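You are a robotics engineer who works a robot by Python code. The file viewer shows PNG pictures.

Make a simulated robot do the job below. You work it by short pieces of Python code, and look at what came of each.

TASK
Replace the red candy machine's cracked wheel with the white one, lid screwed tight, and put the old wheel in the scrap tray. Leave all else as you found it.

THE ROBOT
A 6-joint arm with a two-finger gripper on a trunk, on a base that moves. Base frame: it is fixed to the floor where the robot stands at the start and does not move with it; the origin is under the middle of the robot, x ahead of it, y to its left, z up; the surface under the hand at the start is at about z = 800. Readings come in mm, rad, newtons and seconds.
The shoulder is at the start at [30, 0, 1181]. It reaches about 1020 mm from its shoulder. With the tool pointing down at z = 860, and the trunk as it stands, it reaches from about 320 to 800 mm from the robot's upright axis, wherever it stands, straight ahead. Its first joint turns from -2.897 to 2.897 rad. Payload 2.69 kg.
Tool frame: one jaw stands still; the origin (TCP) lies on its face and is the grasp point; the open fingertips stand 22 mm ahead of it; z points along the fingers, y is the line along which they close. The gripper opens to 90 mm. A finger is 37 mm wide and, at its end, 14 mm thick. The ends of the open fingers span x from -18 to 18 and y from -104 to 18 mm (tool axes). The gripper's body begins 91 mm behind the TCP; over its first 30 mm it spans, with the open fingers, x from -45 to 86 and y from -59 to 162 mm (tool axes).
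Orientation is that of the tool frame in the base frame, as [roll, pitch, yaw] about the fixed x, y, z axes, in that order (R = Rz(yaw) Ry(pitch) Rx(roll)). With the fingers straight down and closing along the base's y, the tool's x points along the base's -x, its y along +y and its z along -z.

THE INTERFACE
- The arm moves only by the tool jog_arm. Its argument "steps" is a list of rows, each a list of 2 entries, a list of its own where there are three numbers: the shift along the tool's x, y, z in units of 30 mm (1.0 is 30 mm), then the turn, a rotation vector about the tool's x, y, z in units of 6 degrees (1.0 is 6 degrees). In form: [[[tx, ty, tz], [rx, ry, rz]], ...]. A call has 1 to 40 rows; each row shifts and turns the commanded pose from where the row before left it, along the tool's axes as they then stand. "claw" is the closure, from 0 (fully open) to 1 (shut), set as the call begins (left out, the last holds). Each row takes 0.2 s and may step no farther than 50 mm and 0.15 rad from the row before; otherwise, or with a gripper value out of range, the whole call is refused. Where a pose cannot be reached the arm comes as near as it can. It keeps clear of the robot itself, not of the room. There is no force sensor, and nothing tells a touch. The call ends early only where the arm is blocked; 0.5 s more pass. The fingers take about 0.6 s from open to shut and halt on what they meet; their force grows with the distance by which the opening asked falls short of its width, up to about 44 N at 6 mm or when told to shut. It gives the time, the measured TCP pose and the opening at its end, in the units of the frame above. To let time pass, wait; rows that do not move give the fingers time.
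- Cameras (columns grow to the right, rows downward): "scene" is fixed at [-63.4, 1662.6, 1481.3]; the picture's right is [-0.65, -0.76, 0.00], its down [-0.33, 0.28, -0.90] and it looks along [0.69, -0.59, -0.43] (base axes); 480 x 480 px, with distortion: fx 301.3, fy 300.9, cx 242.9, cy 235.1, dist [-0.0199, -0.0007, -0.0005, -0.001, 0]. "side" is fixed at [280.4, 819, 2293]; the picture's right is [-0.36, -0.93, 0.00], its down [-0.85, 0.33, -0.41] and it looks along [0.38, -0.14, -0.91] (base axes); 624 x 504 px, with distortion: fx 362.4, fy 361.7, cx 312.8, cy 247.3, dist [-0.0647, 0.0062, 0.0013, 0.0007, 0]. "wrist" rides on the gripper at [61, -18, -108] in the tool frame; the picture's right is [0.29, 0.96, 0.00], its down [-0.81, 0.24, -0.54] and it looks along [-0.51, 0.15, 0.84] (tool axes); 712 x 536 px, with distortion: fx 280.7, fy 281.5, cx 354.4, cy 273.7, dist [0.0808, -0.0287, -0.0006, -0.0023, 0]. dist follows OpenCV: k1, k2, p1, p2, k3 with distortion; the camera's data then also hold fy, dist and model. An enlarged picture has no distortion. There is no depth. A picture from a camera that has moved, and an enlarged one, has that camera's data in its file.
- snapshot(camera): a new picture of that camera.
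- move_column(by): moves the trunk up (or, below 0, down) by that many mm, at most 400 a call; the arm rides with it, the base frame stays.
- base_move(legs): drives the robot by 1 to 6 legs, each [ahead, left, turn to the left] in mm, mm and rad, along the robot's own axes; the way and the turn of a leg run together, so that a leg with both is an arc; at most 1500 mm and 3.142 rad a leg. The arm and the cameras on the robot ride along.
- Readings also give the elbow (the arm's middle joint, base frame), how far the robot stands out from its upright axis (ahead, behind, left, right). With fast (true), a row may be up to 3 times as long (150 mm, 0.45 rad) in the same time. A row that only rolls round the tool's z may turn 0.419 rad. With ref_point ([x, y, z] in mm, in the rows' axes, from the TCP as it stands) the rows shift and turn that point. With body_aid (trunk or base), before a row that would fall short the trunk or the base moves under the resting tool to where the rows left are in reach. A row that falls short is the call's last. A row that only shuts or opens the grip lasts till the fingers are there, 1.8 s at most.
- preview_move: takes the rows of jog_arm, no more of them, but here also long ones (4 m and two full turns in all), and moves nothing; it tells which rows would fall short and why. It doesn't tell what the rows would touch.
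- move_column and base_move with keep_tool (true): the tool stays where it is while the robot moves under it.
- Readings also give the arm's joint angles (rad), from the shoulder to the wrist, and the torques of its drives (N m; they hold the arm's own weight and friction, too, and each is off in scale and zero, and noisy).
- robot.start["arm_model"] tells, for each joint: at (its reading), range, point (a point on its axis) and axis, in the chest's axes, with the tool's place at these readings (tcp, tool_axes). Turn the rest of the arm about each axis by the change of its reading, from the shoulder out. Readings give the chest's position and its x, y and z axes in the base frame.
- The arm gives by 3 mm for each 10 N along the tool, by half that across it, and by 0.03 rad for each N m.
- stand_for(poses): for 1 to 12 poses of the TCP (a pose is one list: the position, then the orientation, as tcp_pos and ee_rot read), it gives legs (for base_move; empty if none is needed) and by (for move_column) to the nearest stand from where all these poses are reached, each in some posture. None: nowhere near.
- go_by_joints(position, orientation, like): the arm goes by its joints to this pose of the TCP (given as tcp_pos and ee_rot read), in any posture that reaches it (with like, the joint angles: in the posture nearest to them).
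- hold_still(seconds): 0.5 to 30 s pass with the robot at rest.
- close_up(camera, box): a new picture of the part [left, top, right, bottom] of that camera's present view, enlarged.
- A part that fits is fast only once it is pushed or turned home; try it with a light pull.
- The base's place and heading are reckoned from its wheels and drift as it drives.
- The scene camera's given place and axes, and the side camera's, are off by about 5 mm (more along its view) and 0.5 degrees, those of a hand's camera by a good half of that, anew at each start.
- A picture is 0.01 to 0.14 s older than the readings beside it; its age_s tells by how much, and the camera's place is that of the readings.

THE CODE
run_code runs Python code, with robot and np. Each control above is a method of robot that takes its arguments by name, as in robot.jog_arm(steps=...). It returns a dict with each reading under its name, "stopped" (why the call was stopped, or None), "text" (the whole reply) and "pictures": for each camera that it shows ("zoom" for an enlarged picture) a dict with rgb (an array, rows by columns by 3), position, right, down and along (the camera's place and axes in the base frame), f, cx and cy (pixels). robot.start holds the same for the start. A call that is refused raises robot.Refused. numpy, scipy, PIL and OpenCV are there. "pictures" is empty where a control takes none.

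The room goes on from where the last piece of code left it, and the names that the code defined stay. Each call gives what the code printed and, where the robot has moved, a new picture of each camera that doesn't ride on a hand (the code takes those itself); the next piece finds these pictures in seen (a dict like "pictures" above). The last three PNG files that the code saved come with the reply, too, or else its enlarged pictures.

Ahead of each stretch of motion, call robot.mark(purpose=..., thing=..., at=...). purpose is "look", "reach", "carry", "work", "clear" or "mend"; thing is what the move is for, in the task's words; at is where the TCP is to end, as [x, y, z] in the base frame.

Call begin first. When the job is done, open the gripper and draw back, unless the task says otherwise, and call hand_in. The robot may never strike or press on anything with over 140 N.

Request:
begin()

```text
The code runs in /workdir/runs/start0.
time_s: 0.0
tcp_pos: [524.6, -312.8, 1002.4]
ee_rot: [3.142, 0.002, -3.142]
gripper_width: 90.0
joint angles: [0.545, 0.724, 0.0, 1.604, -0.01, 0.824, -0.538]
joint torques: [-2.46, -27.92, -2.0, -4.52, 0.39, 0.12, 0.42]
elbow: [286.9, -155.3, 1460.9]
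trunk travel left (down, up): [-250.0, 290.0]
robot x, y, heading: [1.6, 1.6, -0.003]
stands out: [606.0, 273.0, 270.0, 419.0]
chest position: [-16.7, -2.2, 1183.3]
chest axes: [[0.9999, 0.0, 0.0139], [0.0, 1.0, 0.0017], [-0.0139, -0.0017, 0.9999]]
at 0 s; pictures: scene, side
```

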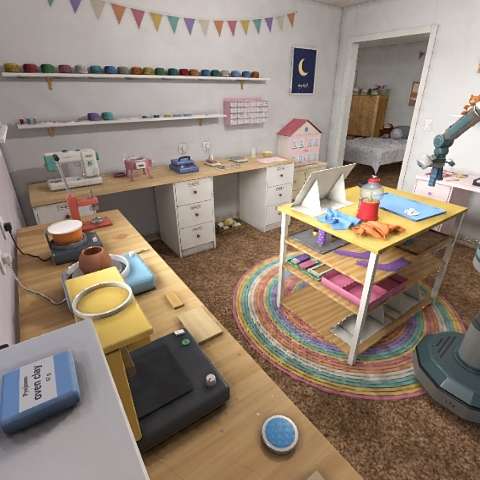

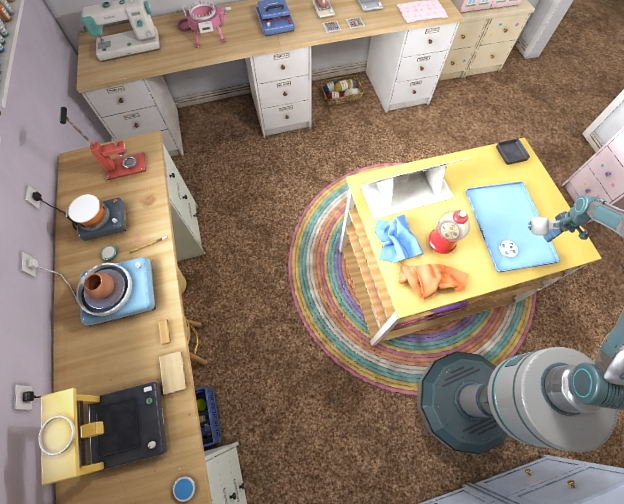

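```python
from PIL import Image
import json
print(robot.start.keys())
print(robot.start['text'])
print(robot.start['arm_model'])
def save(p,name): Image.fromarray(p['rgb']).save(name)
def info(p): print({k:(v if k!='rgb' else v.shape) for k,v in p.items()})
a=robot.close_up(camera='side',box=[410,185,510,285]); z1=a['pictures']['zoom']; info(z1); save(z1,'z1.png')
a=robot.close_up(camera='scene',box=[335,160,415,240]); z2=a['pictures']['zoom']; info(z2); save(z2,'z2.png')
a=robot.snapshot(camera='wrist'); w=a['pictures']['wrist']; info(w); save(w,'w.png')
print(a['text'])
```

```text
dict_keys(['stopped', 'text', 'time_s', 'tcp_pos', 'ee_rot', 'gripper_width', 'joint angles', 'joint torques', 'elbow', 'trunk travel left (down, up)', 'robot x, y, heading', 'stands out', 'chest position', 'chest axes', 'pictures', 'arm_model'])
time_s: 0.0
tcp_pos: [524.6, -312.8, 1002.4]
ee_rot: [3.142, 0.002, -3.142]
gripper_width: 90.0
joint angles: [0.545, 0.724, 0.0, 1.604, -0.01, 0.824, -0.538]
joint torques: [-2.46, -27.92, -2.0, -4.52, 0.39, 0.12, 0.42]
elbow: [286.9, -155.3, 1460.9]
trunk travel left (down, up): [-250.0, 290.0]
robot x, y, heading: [1.6, 1.6, -0.003]
stands out: [606.0, 273.0, 270.0, 419.0]
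chest position: [-16.7, -2.2, 1183.3]
chest axes: [[0.9999, 0.0, 0.0139], [0.0, 1.0, 0.0017], [-0.0139, -0.0017, 0.9999]]
{'at': [0.54454, 0.72344, 0.0, 1.60431, -0.011, 0.82397, -0.53669], 'range': [[-2.86234, 2.86234], [-1.46608, 2.05949], [0.0, 0.0], [0.03491, 2.56563], [-2.86234, 2.86234], [-2.00713, 2.00713], [-3.00197, 3.00197]], 'point': [[44.0, 1.7, -175.5], [46.4, 2.0, -2.4], [116.5, -39.6, 87.9], [305.2, -152.0, 272.1], [402.2, -211.3, 217.4], [558.1, -307.4, 40.5], [556.2, -307.7, -29.5]], 'axis': [[-0.0139, -0.0017, -0.9999], [0.5179, 0.8554, -0.0086], [0.0, 0.0, 0.0], [0.5179, 0.8554, -0.0086], [0.6122, -0.3777, -0.6946], [0.5114, 0.8592, -0.0165], [-0.0267, -0.0033, -0.9996]], 'slides': [False, False, False, False, False, False, False], 'tcp': [551.7, -308.2, -197.4], 'tool_axes': [[-0.9996, 0.0003, 0.0267], [0.0003, 1.0, -0.0033], [-0.0267, -0.0033, -0.9996]]}
{'position': array([ 280.4,  819. , 2293. ]), 'right': array([-0.3562, -0.9344,  0.    ]), 'down': array([-0.8539,  0.3256, -0.4059]), 'along': array([ 0.3793, -0.1446, -0.9139]), 'f': 1782.6, 'cx': -423.4, 'cy': 314.4, 'age_s': 0.081, 'rgb': (503, 624, 3)}
{'position': array([ -63.4, 1662.6, 1481.3]), 'right': array([-0.6489, -0.7609,  0.    ]), 'down': array([-0.3265,  0.2785, -0.9032]), 'along': array([ 0.6872, -0.5861, -0.4291]), 'f': 1776.9, 'cx': -544.8, 'cy': 448.8, 'age_s': 0.096, 'rgb': (480, 480, 3)}
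{'position': array([ 461.6, -330. , 1109.4]), 'right': array([-2.884e-01,  9.575e-01, -6.000e-04]), 'down': array([0.8076, 0.2436, 0.5372]), 'along': array([ 0.5144,  0.1544, -0.8435]), 'f': 280.7, 'cx': 354.4, 'cy': 273.7, 'fy': 281.5, 'dist': array([ 0.0808, -0.0287, -0.0006, -0.0023,  0.    ]), 'model': 'radial', 'age_s': 0.045, 'rgb': (536, 712, 3)}
taken
at 0 s; pictures: z1.png, z2.png, w.png
```

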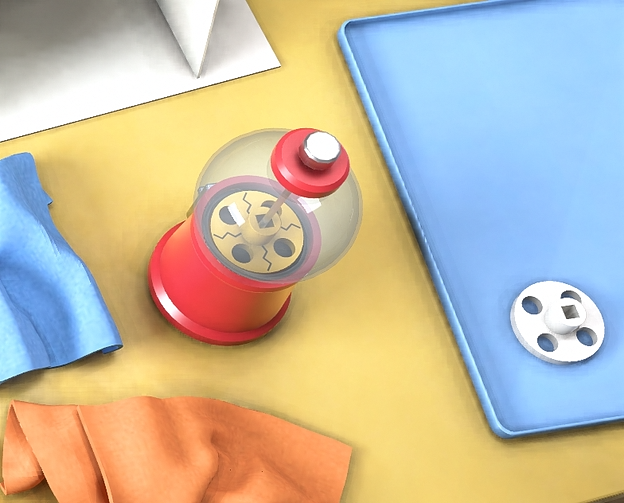

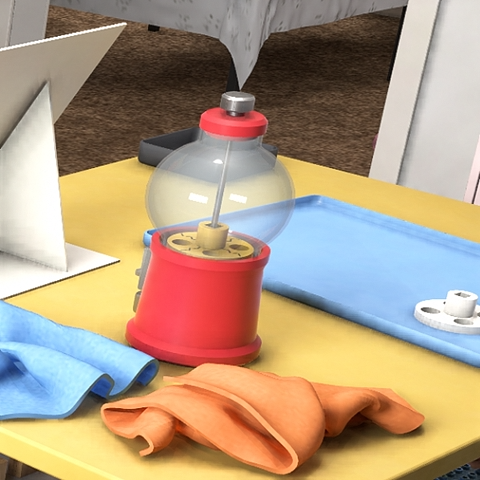

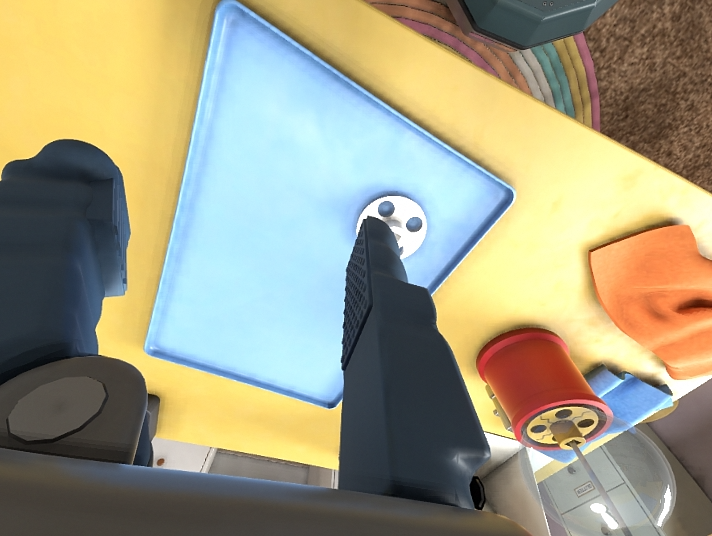

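```python
def zoom(cam,box,name=None):
    a=robot.close_up(camera=cam,box=[int(round(b)) for b in box]); z=a['pictures']['zoom']
    if name: save(z,name)
    return z
zs=zoom('scene',[350,170,392,226],'z1.png'); info(zs)
zd=zoom('side',[425,205,477,258],'z2.png'); info(zd)
zw=zoom('wrist',[470,315,700,536],'z3.png'); info(zw)
```

```text
{'position': array([ -63.4, 1662.6, 1481.3]), 'right': array([-0.6489, -0.7609,  0.    ]), 'down': array([-0.3265,  0.2785, -0.9032]), 'along': array([ 0.6872, -0.5861, -0.4291]), 'f': 2561.0, 'cx': -855.3, 'cy': 557.3, 'age_s': 0.096, 'rgb': (480, 480, 3)}
{'position': array([ 280.4,  819. , 2293. ]), 'right': array([-0.3562, -0.9344,  0.    ]), 'down': array([-0.8539,  0.3256, -0.4059]), 'along': array([ 0.3793, -0.1446, -0.9139]), 'f': 3388.5, 'cx': -993.9, 'cy': 402.3, 'age_s': 0.081, 'rgb': (503, 624, 3)}
{'position': array([ 461.6, -330. , 1109.4]), 'right': array([-2.884e-01,  9.575e-01, -6.000e-04]), 'down': array([0.8076, 0.2436, 0.5372]), 'along': array([ 0.5144,  0.1544, -0.8435]), 'f': 703.2, 'cx': -181.1, 'cy': -98.9, 'age_s': 0.045, 'rgb': (539, 712, 3)}
at 0 s; pictures: z1.png, z2.png, z3.png
```

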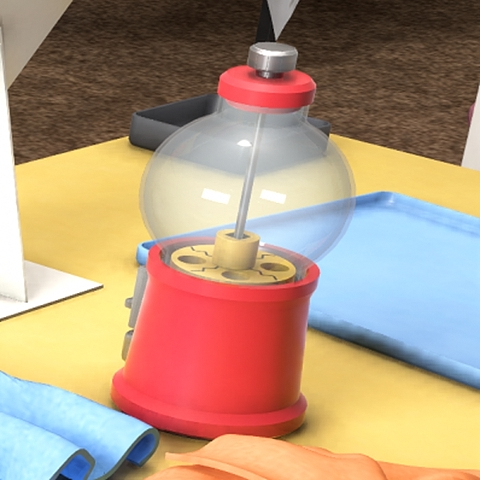

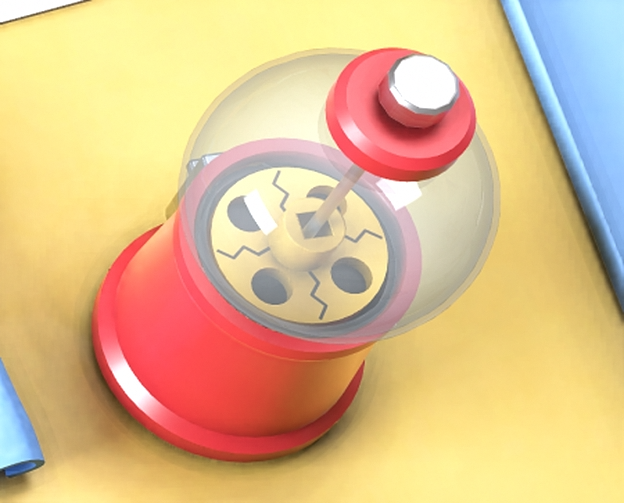

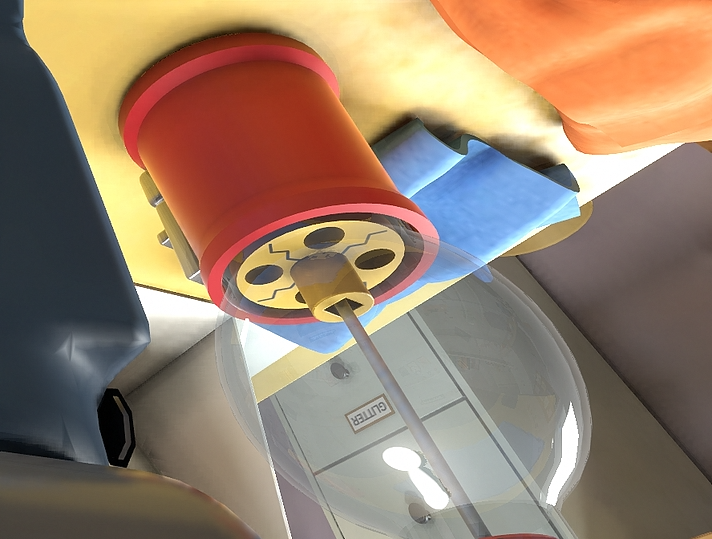

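```python
import cv2
from scipy.spatial.transform import Rotation as Rot
from scipy.optimize import least_squares
np.set_printoptions(precision=2,suppress=True,linewidth=160)
def camR(p):
    R=np.array([p['right'],p['down'],p['along']],float)
    u,s,vt=np.linalg.svd(R); return u@vt
def KD(p):
    K=np.array([[p['f'],0,p['cx']],[0,p.get('fy',p['f']),p['cy']],[0,0,1.]])
    return K,np.array(p.get('dist',np.zeros(5)),float)
def ray(p,uv):
    K,D=KD(p)
    n=cv2.undistortPoints(np.array([[uv]],float),K,D)[0,0]
    d=camR(p).T@np.array([n[0],n[1],1.]); return np.array(p['position'],float),d/np.linalg.norm(d)
def proj(p,X):
    K,D=KD(p); X=np.atleast_2d(np.array(X,float))
    Xc=(X-np.array(p['position']))@camR(p).T
    return cv2.projectPoints(Xc,np.zeros(3),np.zeros(3),K,D)[0][:,0]
def onz(p,uv,z):
    o,d=ray(p,uv); return o+d*(z-o[2])/d[2]
def tri(*obs):
    A=np.zeros((3,3));b=np.zeros(3);rs=[]
    for p,uv in obs:
        o,d=ray(p,uv);M=np.eye(3)-np.outer(d,d);A+=M;b+=M@o;rs.append((o,M))
    X=np.linalg.solve(A,b)
    return X,np.array([np.linalg.norm(M@(X-o)) for o,M in rs])
print('knob top',tri((zs,(273,50)),(zd,(424,83))))
print('hub top',tri((zs,(238,236)),(zd,(314,225)),(zw,(343,305))))
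print('hub top',tri((zs,(238,236)),(zd,(314,225))))
print('hub top',tri((zd,(314,225)),(zw,(343,305))))
print('white hub',tri((z1,(571,312)),(z2,(461,294))))
for k in robot.start['pictures']: info(robot.start['pictures'][k])
za=zoom('side',[485,225,535,270],'z1.png')
zb=zoom('scene',[395,195,430,230],'z2.png')
zc=zoom('side',[480,125,545,180],'z3.png')
```

```text
knob top (array([ 718.29,   22.72, 1061.13]), array([0.86, 0.86]))
hub top (array([721.36,  16.42, 927.75]), array([3.8 , 3.95, 2.59]))
hub top (array([717.15,  24.4 , 934.38]), array([0.8, 0.8]))
hub top (array([721.78,  16.85, 924.51]), array([2.31, 2.31]))
white hub (array([ 570.99, -239.16,  841.42]), array([1.92, 1.92]))
{'position': array([ -63.4, 1662.6, 1481.3]), 'right': array([-0.65, -0.76,  0.  ]), 'down': array([-0.33,  0.28, -0.9 ]), 'along': array([ 0.69, -0.59, -0.43]), 'f': 301.3, 'cx': 242.9, 'cy': 235.1, 'fy': 300.9, 'dist': array([-0.02, -0.  , -0.  , -0.  ,  0.  ]), 'model': 'radial', 'age_s': 0.096, 'rgb': (480, 480, 3)}
{'position': array([ 461.6, -330. , 1109.4]), 'right': array([-0.29,  0.96, -0.  ]), 'down': array([0.81, 0.24, 0.54]), 'along': array([ 0.51,  0.15, -0.84]), 'f': 280.7, 'cx': 354.4, 'cy': 273.7, 'fy': 281.5, 'dist': array([ 0.08, -0.03, -0.  , -0.  ,  0.  ]), 'model': 'radial', 'age_s': 0.045, 'rgb': (536, 712, 3)}
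{'position': array([ 280.4,  819. , 2293. ]), 'right': array([-0.36, -0.93,  0.  ]), 'down': array([-0.85,  0.33, -0.41]), 'along': array([ 0.38, -0.14, -0.91]), 'f': 362.4, 'cx': 312.8, 'cy': 247.3, 'fy': 361.7, 'dist': array([-0.06,  0.01,  0.  ,  0.  ,  0.  ]), 'model': 'radial', 'age_s': 0.081, 'rgb': (504, 624, 3)}
at 0 s; pictures: z1.png, z2.png, z3.png
```

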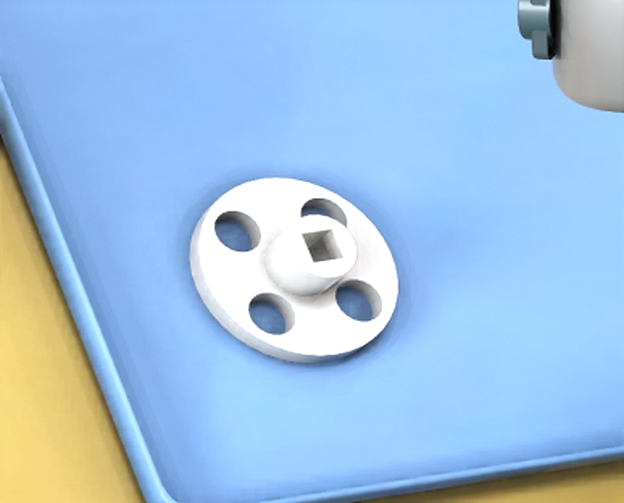

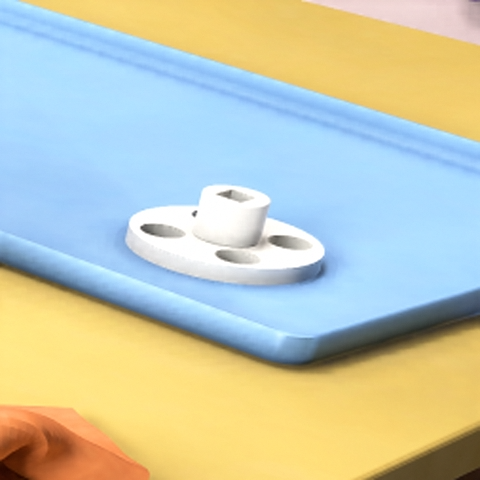

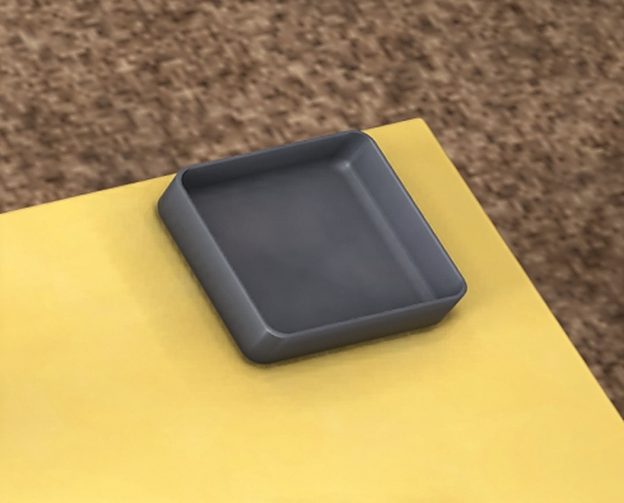

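```python
S0=robot.start['pictures']['side']; C0=robot.start['pictures']['scene']; W0=w
for n,uv in dict(tabFL=(346,177),tabFR=(524,138),tabNR=(601,258),tabNL=(398,317),blue1=(467,188),blue2=(524,182),blue3=(559,262),blue4=(498,272)).items():
    print(n,onz(S0,uv,800))
for uv in [(182,170),(362,131),(466,290),(275,334)]: print('scrap rim',onz(zc,uv,830))
for uv in [(160,210),(255,362),(440,322)]: print('scrap bottom',onz(zc,uv,800))
print('white hub',tri((za,(322,246)),(zb,(235,196))))
print('white hole',tri((za,(270,313)),(zb,(163,231))), tri((za,(358,300)),(zb,(237,257))))
zt=zoom('side',[340,125,610,345],'z1.png')
zu=zoom('scene',[270,140,480,350],'z2.png')
zv=zoom('wrist',[340,180,450,280],'z3.png')
```

```text
tabFL [1198.23  293.2   800.  ]
tabFR [1099.17 -709.33  800.  ]
tabNR [ 375.14 -645.95  800.  ]
tabNL [475.71 364.22 800.  ]
blue1 [ 929.32 -242.28  800.  ]
blue2 [ 859.16 -538.74  800.  ]
blue3 [ 432.72 -439.9   800.  ]
blue4 [ 494.86 -143.73  800.  ]
scrap rim [1101.8  -528.21  830.  ]
scrap rim [1088.74 -644.61  830.  ]
scrap rim [ 967.77 -633.49  830.  ]
scrap rim [ 980.49 -512.19  830.  ]
scrap bottom [1097.39 -526.72  800.  ]
scrap bottom [ 981.83 -517.16  800.  ]
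scrap bottom [ 967.62 -635.23  800.  ]
white hub (array([ 570.67, -239.57,  840.39]), array([1.03, 1.03]))
white hole (array([ 568.54, -203.81,  831.28]), array([16.06, 16.06])) (array([ 560.02, -259.67,  807.75]), array([10.55, 10.55]))
at 0 s; pictures: z1.png, z2.png, z3.png
```

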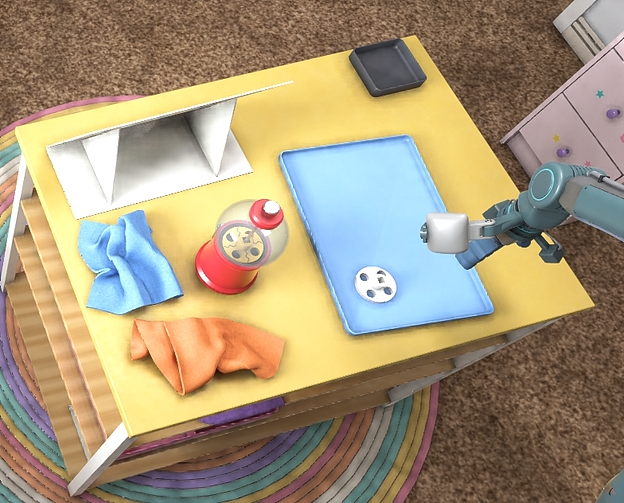

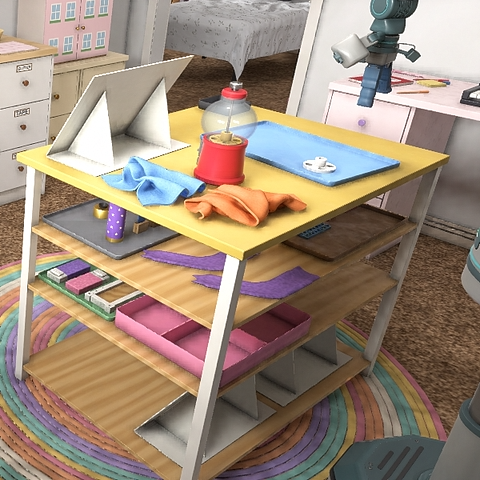

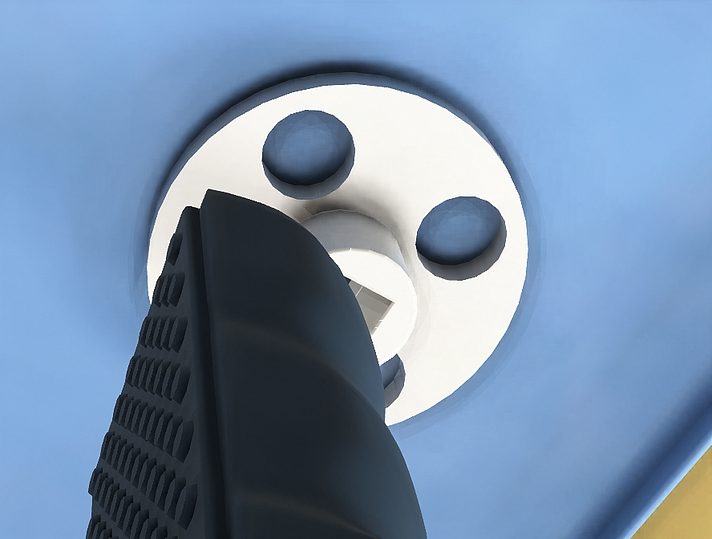

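```python
zh=zoom('wrist',[540,405,605,465],'z1.png')
zk=zoom('scene',[364,173,384,193],'z2.png')
zr=zoom('side',[430,20,624,330],'z3.png')
for uv in [(564,184),(575,200),(590,150),(624,100)]: print(uv,onz(S0,uv,0),onz(S0,uv,750))
print(robot.stand_for(poses=[[720,20,1050,np.pi,0,np.pi],[720,20,1230,np.pi,0,np.pi],[720,20,930,np.pi,0,np.pi],[570,-240,840,np.pi,0,np.pi]]))
print(robot.stand_for(poses=[[1035,-580,850,np.pi,0,np.pi]]))
```

```text
(564, 184) [ 1042.57 -1564.02     0.  ] [ 793.28 -784.58  750.  ]
(575, 200) [  891.4  -1554.99     0.  ] [ 691.55 -778.5   750.  ]
(590, 150) [ 1243.08 -1999.43     0.  ] [  928.21 -1077.57   750.  ]
(624, 100) [ 1602.48 -2720.03     0.  ] [ 1170.05 -1562.48   750.  ]
{'stopped': None, 'text': 'legs: [[150.0, 0.0, 0.0]]\nby: 0.0', 'legs': [[150.0, 0.0, 0.0]], 'by': 0.0, 'pictures': {}}
{'stopped': None, 'text': 'legs: [[525.0, -975.0, 0.0]]\nby: 0.0', 'legs': [[525.0, -975.0, 0.0]], 'by': 0.0, 'pictures': {}}
at 0 s; pictures: scene, side, z1.png, z2.png, z3.png
```

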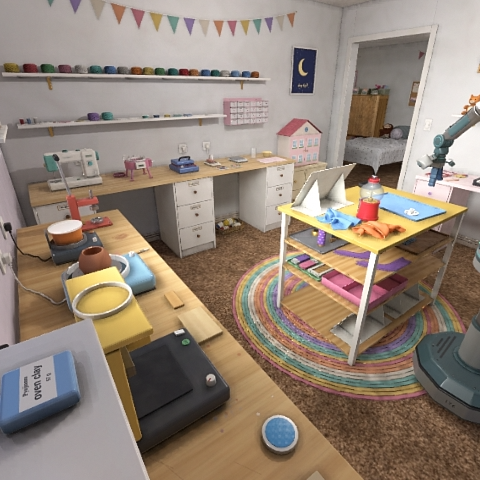

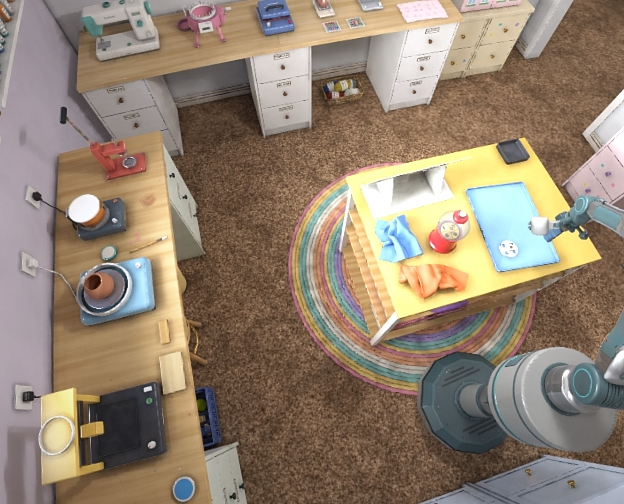

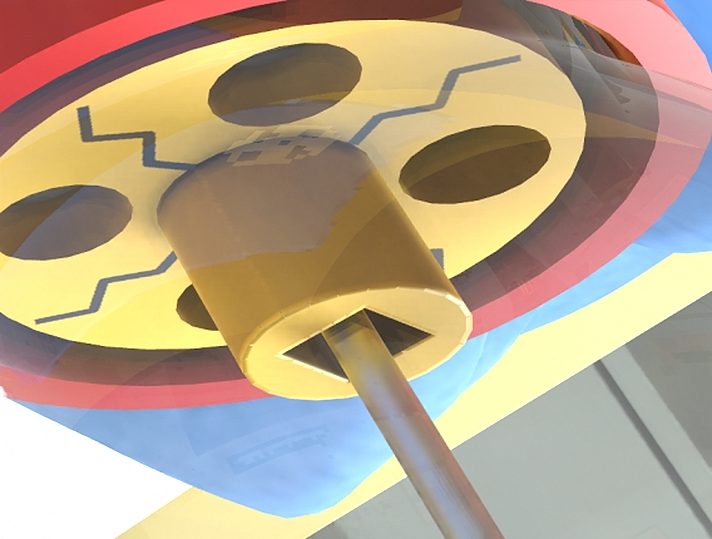

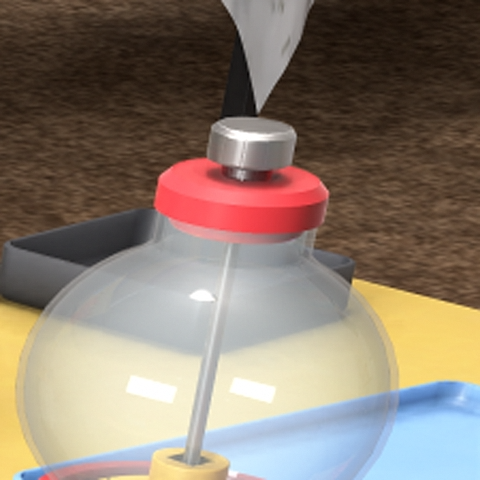

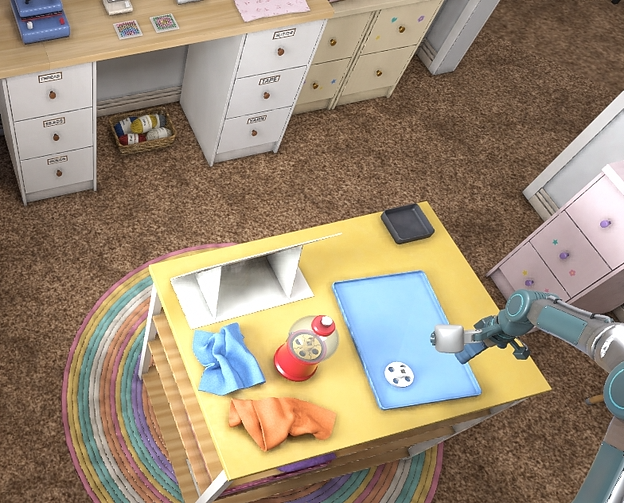

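```python
from PIL import ImageDraw
def circ(c,r,z,n=120):
    t=np.linspace(0,2*np.pi,n); return np.c_[c[0]+r*np.cos(t),c[1]+r*np.sin(t),np.full(n,z)]
def overlay(p,curves,name,scale=2,pts=None):
    im=Image.fromarray(p['rgb']).resize((p['rgb'].shape[1]*scale,p['rgb'].shape[0]*scale),Image.LANCZOS); d=ImageDraw.Draw(im)
    cols=['lime','blue','magenta','cyan','black','orange']
    for i,cv in enumerate(curves):
        uv=(proj(p,cv)+0.5)*scale
        d.line([tuple(q) for q in uv],fill=cols[i%6],width=1)
    if pts is not None:
        for q in pts:
            u=(np.array(q)+.5)*scale; d.ellipse([u[0]-2,u[1]-2,u[0]+2,u[1]+2],fill='red')
    im.save(name)
def fitc(p,uvs,z):
    P=np.array([onz(p,uv,z)[:2] for uv in uvs])
    f=lambda x: np.linalg.norm(P-x[:2],axis=1)-x[2]
    r=least_squares(f,[*P.mean(0),30]); return r.x,np.abs(r.fun).max()
ax=np.array([717.7,23.5])
rings=[(63,812),(63,822),(57,908),(57,918),(40,912),(15,934),(32,1030),(32,1042),(16,1048),(16,1060)]
overlay(zs,[circ(ax,*r) for r in rings],'z1.png')
overlay(zd,[circ(ax,*r) for r in rings],'z2.png')
```

```text
at 0 s; pictures: z1.png, z2.png
```

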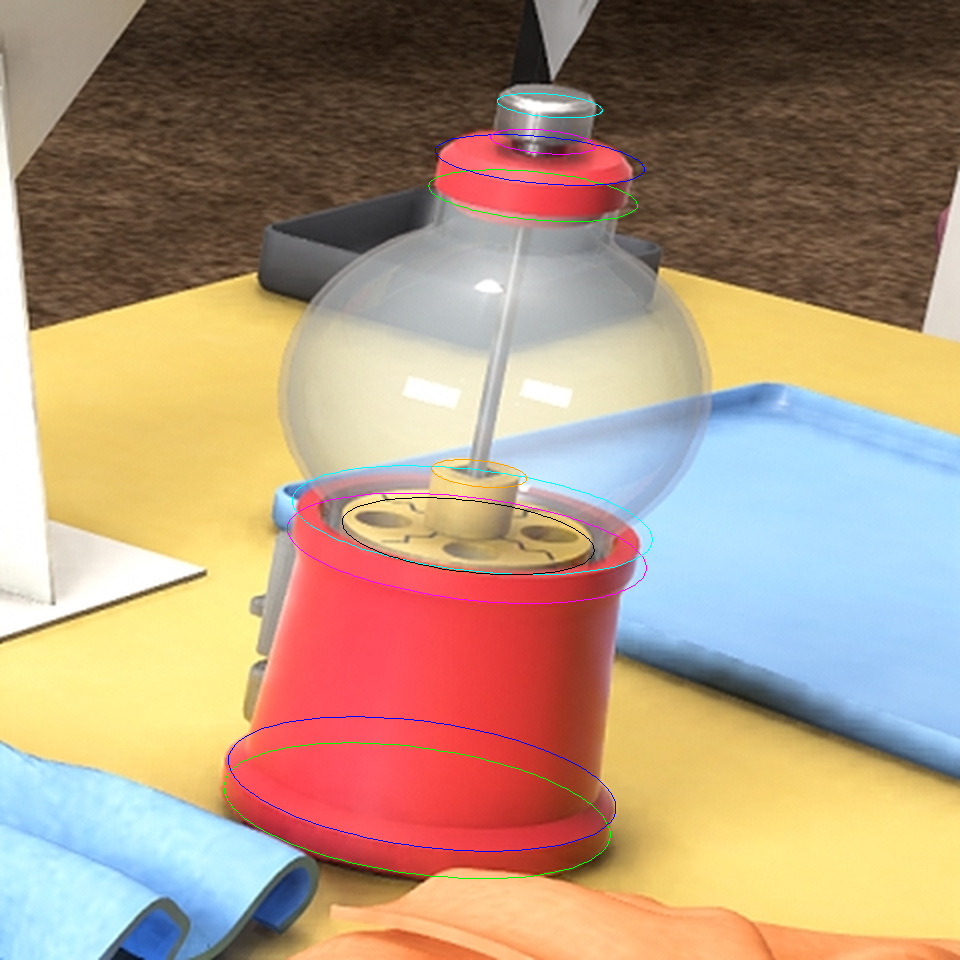

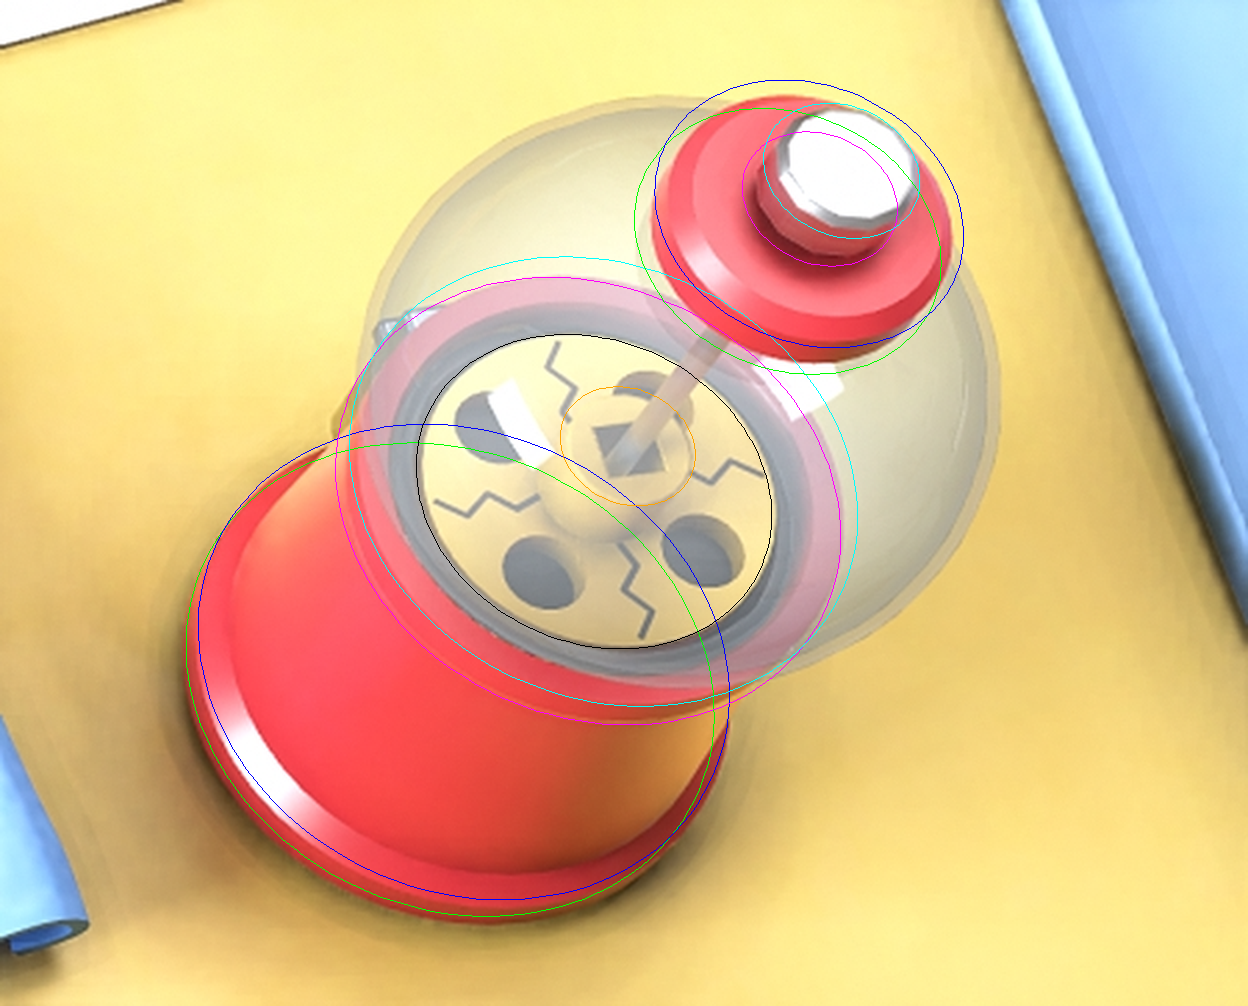

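```python
zg=zoom('scene',[405,125,470,195],'z1.png')
zg2=zoom('side',[520,190,610,255],'z2.png')
zg3=zoom('scene',[330,200,480,430],'z3.png')
for uv in [(366,0),(480,62),(600,130),(711,190)]: print(onz(W0,uv,800))
print('blue',[onz(W0,uv,812) for uv in [(222,0),(514,190),(335,407),(146,352)]])
print(fitc(zv,[(340,85),(260,105),(200,150),(160,215),(420,102),(490,155),(526,230),(515,320),(460,385),(400,421)],812))
```

```text
[ 404.97 -337.31  800.  ]
[ 413.2  -231.64  800.  ]
[427.93 -95.54 800.  ]
[442.07  57.26 800.  ]
blue [array([ 439.29, -440.1 ,  812.  ]), array([ 497.36, -146.78,  812.  ]), array([ 918.05, -228.05,  812.  ]), array([ 859.76, -526.74,  812.  ])]
(array([ 575.63, -251.93,   39.56]), np.float64(0.9030536660674926))
at 0 s; pictures: z1.png, z2.png, z3.png
```

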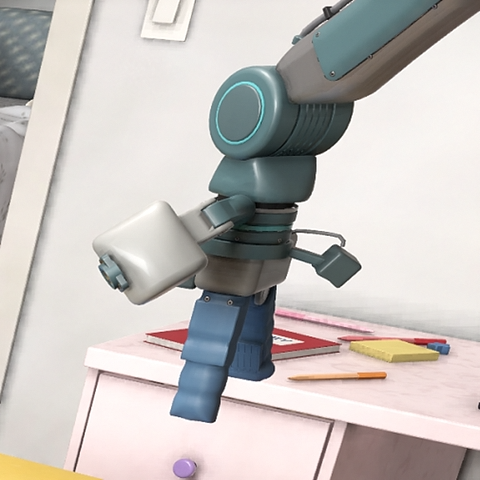

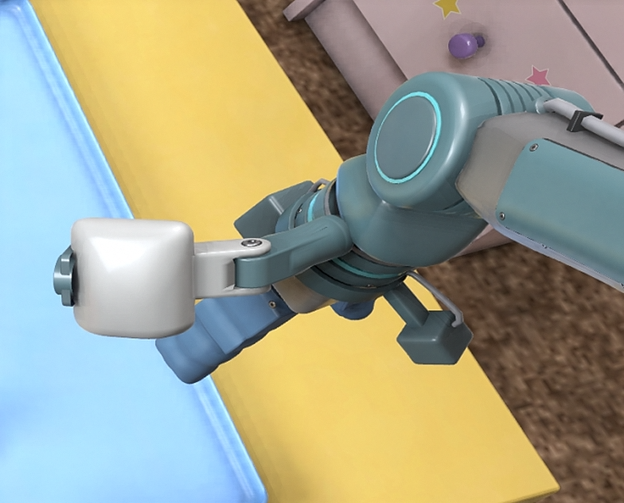

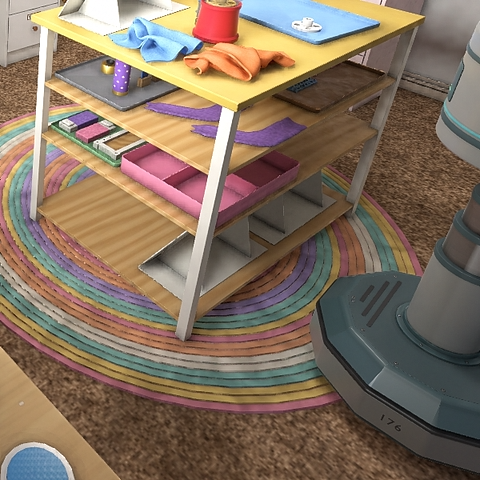

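```python
def Rof(e): return Rot.from_euler('xyz',e).as_matrix()
st=robot.start
T0=(np.array(st['tcp_pos']),Rof(st['ee_rot']))
def t2b(T,P): return np.atleast_2d(P)@T[1].T+T[0]
def b2t(T,P): return (np.atleast_2d(P)-T[0])@T[1]
print(b2t(T0,W0['position']), camR(W0)@T0[1])
zf=zoom('wrist',[0,100,480,500])
def rect(y,z0,z1,x=18): return np.array([[x,y,z0],[x,y,z1],[-x,y,z1],[-x,y,z0],[x,y,z0]],float)
overlay(zf,[t2b(T0,rect(0,-22,22)),t2b(T0,rect(-90,-22,22)),t2b(T0,rect(18,-22,22)),t2b(T0,[[0,0,0],[0,-90,0]])],'z1.png')
```

```text
[[  62.78  -17.27 -107.12]] [[ 0.29  0.96 -0.  ]
 [-0.81  0.24 -0.54]
 [-0.51  0.15  0.84]]
at 0 s; pictures: z1.png
```

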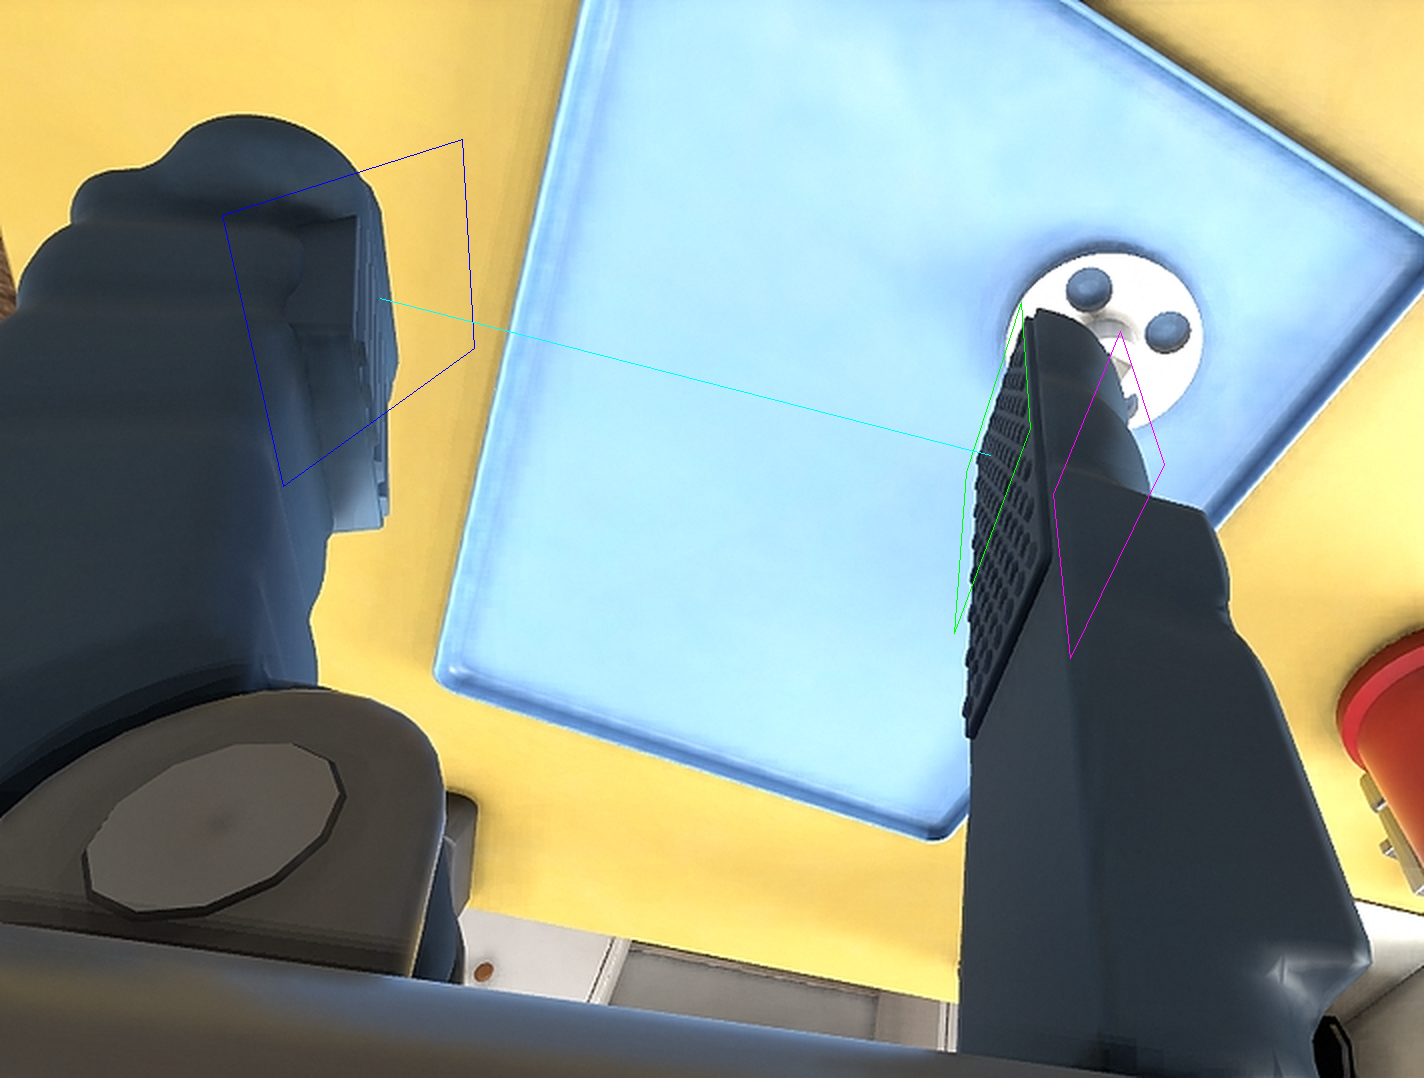

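```python
am=robot.start['arm_model']
AP=np.array(am['point']);AA=np.array(am['axis']);Q0=np.array(am['at']);QR=np.array(am['range'])
def fk_chest(q):
    R=np.eye(3);t=np.zeros(3);pts=[]
    for i in range(7):
        pts.append(R@AP[i]+t)
        if i==2: continue
        Ri=Rot.from_rotvec(AA[i]/np.linalg.norm(AA[i])*(q[i]-Q0[i])).as_matrix()
        t=t+R@(AP[i]-Ri@AP[i]); R=R@Ri
    return R@np.array(am['tcp'])+t, R@np.array(am['tool_axes']).T, pts
CH0=np.array(st['chest position']);CA0=np.array(st['chest axes']).T
def fk(q,base=(0,0),up=0):
    p,R,pts=fk_chest(q); o=CH0+np.array([base[0],base[1],up])
    return CA0@p+o,CA0@R,[CA0@x+o for x in pts]
print(fk(Q0)[:2],fk(Q0)[2][3])
idx=[0,1,3,4,5,6]
def ik(p,R,base=(0,0),up=0,q0=None):
    q0=Q0.copy() if q0 is None else np.array(q0,float)
    def f(x):
        q=np.zeros(7);q[idx]=x;pp,RR,_=fk(q,base,up)
        return np.r_[pp-p,300*Rot.from_matrix(RR@R.T).as_rotvec()]
    r=least_squares(f,np.clip(q0[idx],QR[idx,0]+1e-3,QR[idx,1]-1e-3),bounds=(QR[idx,0],QR[idx,1]))
    q=np.zeros(7);q[idx]=r.x;return q,np.linalg.norm(r.fun)
RD=np.diag([-1.,1,-1])
def Rt(psi,tilt=0,flip=False):
    # psi: heading of tool (deg, CCW), tilt: fingers lean toward that heading; flip: camera on the far/top side
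    R=Rot.from_euler('z',psi,degrees=True).as_matrix()@Rot.from_euler('y',-tilt,degrees=True).as_matrix()@RD
    return R@np.diag([-1.,-1,1]) if flip else R
for base in [(85,-341),(80,-400)]:
  for up in [0,-100,100]:
    print(base,up)
    for nm,p,R in [('knob',[720,17,1070],Rt(0)),('lift',[720,17,1200],Rt(0)),('scrap40',[1030,-578,835],Rt(-14,40)),('scrap45',[1030,-578,835],Rt(-14,45)),('scrap50',[1030,-578,835],Rt(-14,50)),('hub45',[720,17,925],Rt(30,45)),('white45',[575,-250,830],Rt(12,45))]:
        q,e=ik(np.array(p,float),R,base,up);print('  ',nm,q,round(e,1))
overlay(S0,[circ((0,0),273,0),circ((0,0),273,150),np.array([[476,364,0],[375,-646,0.]]),np.array([[476,364,800],[375,-646,800.]])],'z1.png')
```

```text
(array([ 537.69, -310.06,  993.06]), array([[-1.  ,  0.  , -0.01],
       [ 0.  ,  1.  , -0.  ],
       [ 0.01, -0.  , -1.  ]])) [ 284.69 -154.66 1459.36]
(85, -341) 0
   knob [-0.53  0.89  0.    1.05 -0.    1.2   0.53] 0.0
   lift [-0.53  0.83  0.    0.81 -0.    1.5   0.53] 0.0
   scrap40 [ 0.25  1.69  0.    0.2   0.01  0.52 -0.02] 22.8
   scrap45 [ 0.26  1.7   0.    0.2   0.02  0.44 -0.02] 12.3
   scrap50 [ 0.26  1.72  0.    0.2   0.02  0.34 -0.03] 3.1
   hub45 [-0.54  0.87  0.    1.82  0.03 -0.33 -0.02] 0.0
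   white45 [-0.19  0.99  0.    2.41 -0.02 -1.05 -0.01] 0.0
(85, -341) -100
   knob [-0.53  0.83  0.    0.88 -0.    1.42  0.53] 0.0
   lift [-0.53  1.    0.    0.2  -0.    1.93  0.53] 3.7
   scrap40 [ 0.25  1.56  0.    0.2   0.01  0.67 -0.02] 9.7
   scrap45 [ 0.26  1.49  0.    0.37  0.02  0.49 -0.02] 0.0
   scrap50 [ 0.26  1.41  0.    0.6   0.03  0.27 -0.04] 0.0
   hub45 [-0.54  0.67  0.    1.84  0.06 -0.16 -0.05] 0.0
   white45 [-0.19  0.67  0.    2.53 -0.02 -0.84 -0.  ] 0.0
(85, -341) 100
   knob [-0.53  1.    0.    1.12 -0.    1.03  0.53] 0.0
   lift [-0.53  0.87  0.    1.01 -0.    1.26  0.53] 0.0
   scrap40 [ 0.25  1.81  0.    0.2   0.02  0.38 -0.02] 47.8
   scrap45 [ 0.25  1.83  0.    0.2   0.02  0.29 -0.03] 39.5
   scrap50 [ 0.26  1.85  0.    0.2   0.04  0.19 -0.05] 32.7
   hub45 [-0.54  1.09  0.    1.73  0.02 -0.46 -0.01] 0.0
   white45 [-0.19  1.28  0.    2.24 -0.02 -1.16 -0.01] 0.0
(80, -400) 0
   knob [-0.6   1.02  0.    0.79 -0.    1.33  0.6 ] 0.0
   lift [-0.6   1.08  0.    0.33 -0.    1.73  0.6 ] 0.0
   scrap40 [ 0.18  1.69  0.    0.2  -0.08  0.54  0.11] 15.9
   scrap45 [ 0.18  1.7   0.    0.2  -0.11  0.45  0.14] 5.3
   scrap50 [ 0.18  1.61  0.    0.45  2.86 -0.22 -2.82] 2.7
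   hub45 [-0.62  0.92  0.    1.69  0.28 -0.26 -0.2 ] 0.0
   white45 [-0.37  0.98  0.    2.36  0.13 -0.99  0.04] 0.0
(80, -400) -100
   knob [-0.6   1.02  0.    0.54 -0.    1.59  0.6 ] 0.0
   lift [-0.6   1.02  0.    0.2  -0.    1.86  0.6 ] 29.7
   scrap40 [ 0.18  1.56  0.    0.2  -0.06  0.68  0.1 ] 2.8
   scrap45 [ 0.18  1.42  0.    0.53 -0.12  0.41  0.15] 0.0
   scrap50 [ 0.18  1.36  0.    0.69 -0.23  0.22  0.27] 0.0
   hub45 [-0.62  0.74  0.    1.71  0.67 -0.11 -0.59] 0.0
   white45 [-0.37  0.68  0.    2.47  0.16 -0.79  0.  ] 0.0
(80, -400) 100
   knob [-0.6   1.11  0.    0.88 -0.    1.15  0.6 ] 0.0
   lift [-0.6   1.01  0.    0.74 -0.    1.39  0.6 ] 0.0
   scrap40 [ 0.18  1.81  0.    0.2  -0.1   0.39  0.14] 40.9
   scrap45 [ 0.18  1.83  0.    0.2  -0.15  0.3   0.18] 32.4
   scrap50 [ 0.18  1.85  0.    0.2  -0.24  0.2   0.27] 25.6
   hub45 [-0.62  1.13  0.    1.6   0.19 -0.37 -0.11] 0.0
   white45 [-0.37  1.26  0.    2.19  0.12 -1.09  0.05] 0.0
at 0 s; pictures: z1.png
```

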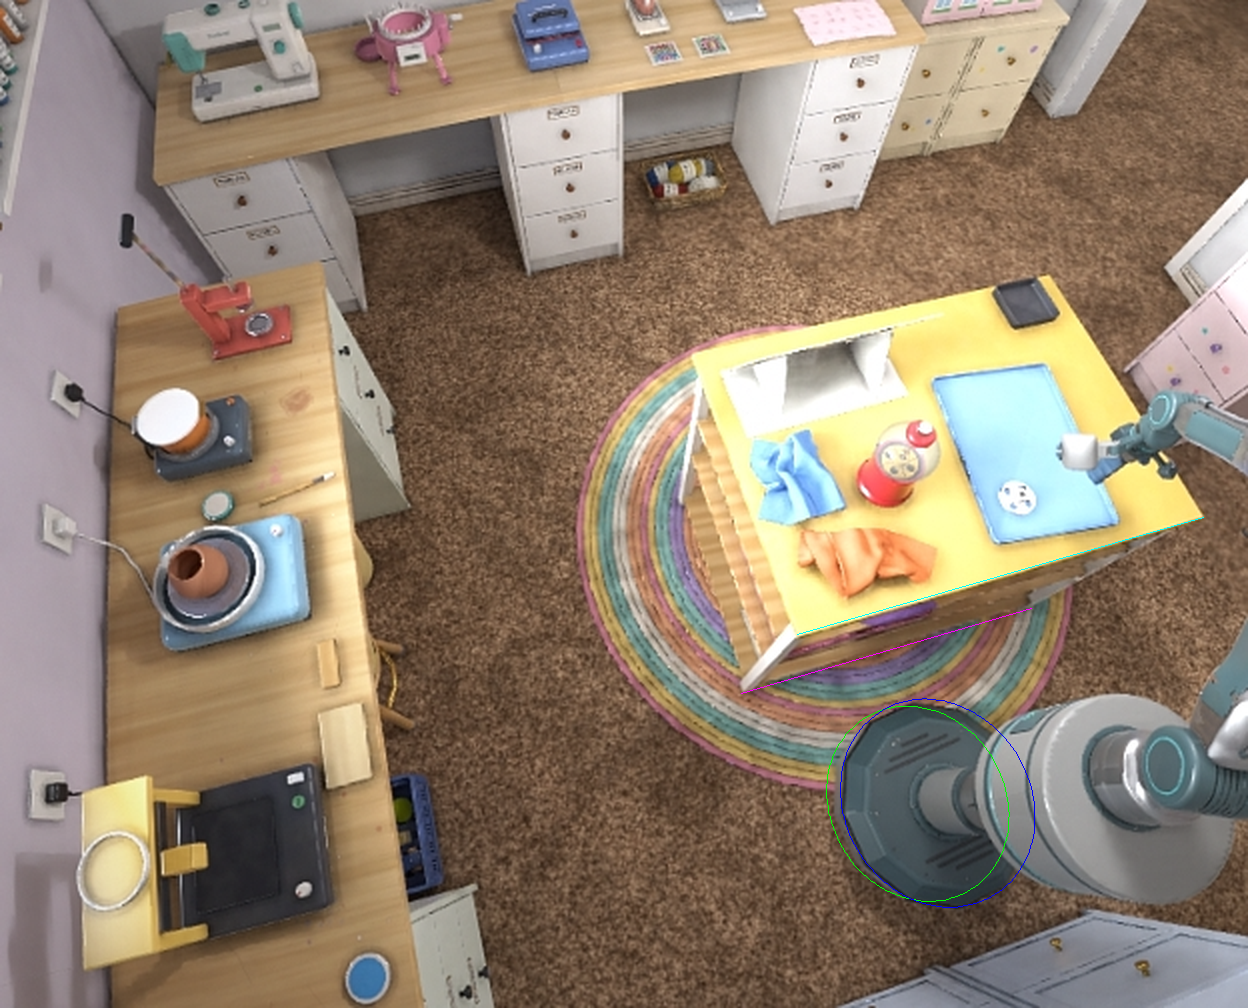

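```python
LOG=[]
def rep(r):
    print('stopped',r['stopped'],'t',r.get('time_s'),'tcp',r.get('tcp_pos'),'rot',r.get('ee_rot'),'w',r.get('gripper_width'))
    print('  q',r.get('joint angles'),'tq',r.get('joint torques'),'base',r.get('robot x, y, heading'),'trunk',r.get('trunk travel left (down, up)'))
    LOG.append({k:v for k,v in r.items() if k!='pictures'}); return r
def wsnap(name=None):
    p=robot.snapshot(camera='wrist')['pictures']['wrist']
    if name: save(p,name)
    return p
robot.mark(purpose='reach',thing="the candy machine's lid",at=[720,17,1062])
r=rep(robot.base_move(legs=[[92,-360,0]],keep_tool=True))
print(r['text'])
W1=wsnap('w.png'); info(W1)
T1=(np.array(r['tcp_pos']),Rof(r['ee_rot']))
np.set_printoptions(precision=4)
print(b2t(T1,W1['position']), camR(W1)@T1[1]); print(camR(W0)@T0[1])
np.set_printoptions(precision=2)
```

```text
stopped None t 7.9 tcp [523.6, -296.4, 1001.0] rot [-3.141, 0.002, -3.136] w 90.0
  q [-0.117, 0.419, 0.0, 2.201, 0.003, 0.534, 0.115] tq [-2.53, -20.08, -1.92, -2.95, 0.43, 0.15, 0.44] base [89.2, -347.2, 0.011] trunk [-250.0, 290.0]
time_s: 7.9
tcp_pos: [523.6, -296.4, 1001.0]
ee_rot: [-3.141, 0.002, -3.136]
gripper_width: 90.0
joint angles: [-0.117, 0.419, 0.0, 2.201, 0.003, 0.534, 0.115]
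joint torques: [-2.53, -20.08, -1.92, -2.95, 0.43, 0.15, 0.44]
elbow: [322.1, -323.5, 1538.1]
trunk travel left (down, up): [-250.0, 290.0]
robot x, y, heading: [89.2, -347.2, 0.011]
stands out: [513.0, 273.0, 270.0, 270.0]
chest position: [74.0, -348.5, 1183.0]
chest axes: [[0.9999, 0.0059, 0.0144], [-0.0059, 1.0, -0.0003], [-0.0144, 0.0002, 0.9999]]
{'position': array([ 460.6, -316.9, 1108.2]), 'right': array([-0.29,  0.96,  0.  ]), 'down': array([0.81, 0.25, 0.54]), 'along': array([ 0.51,  0.16, -0.84]), 'f': 280.7, 'cx': 354.4, 'cy': 273.7, 'fy': 281.5, 'dist': array([ 0.08, -0.03, -0.  , -0.  ,  0.  ]), 'model': 'radial', 'age_s': 0.013, 'rgb': (536, 712, 3)}
[[  62.8991  -20.2109 -107.3141]] [[ 0.2862  0.9582 -0.0017]
 [-0.8091  0.2408 -0.5361]
 [-0.5133  0.1548  0.8441]]
[[ 0.2888  0.9574 -0.0004]
 [-0.8085  0.2437 -0.5356]
 [-0.5127  0.155   0.8445]]
at 8 s; pictures: scene, side, w.png
```

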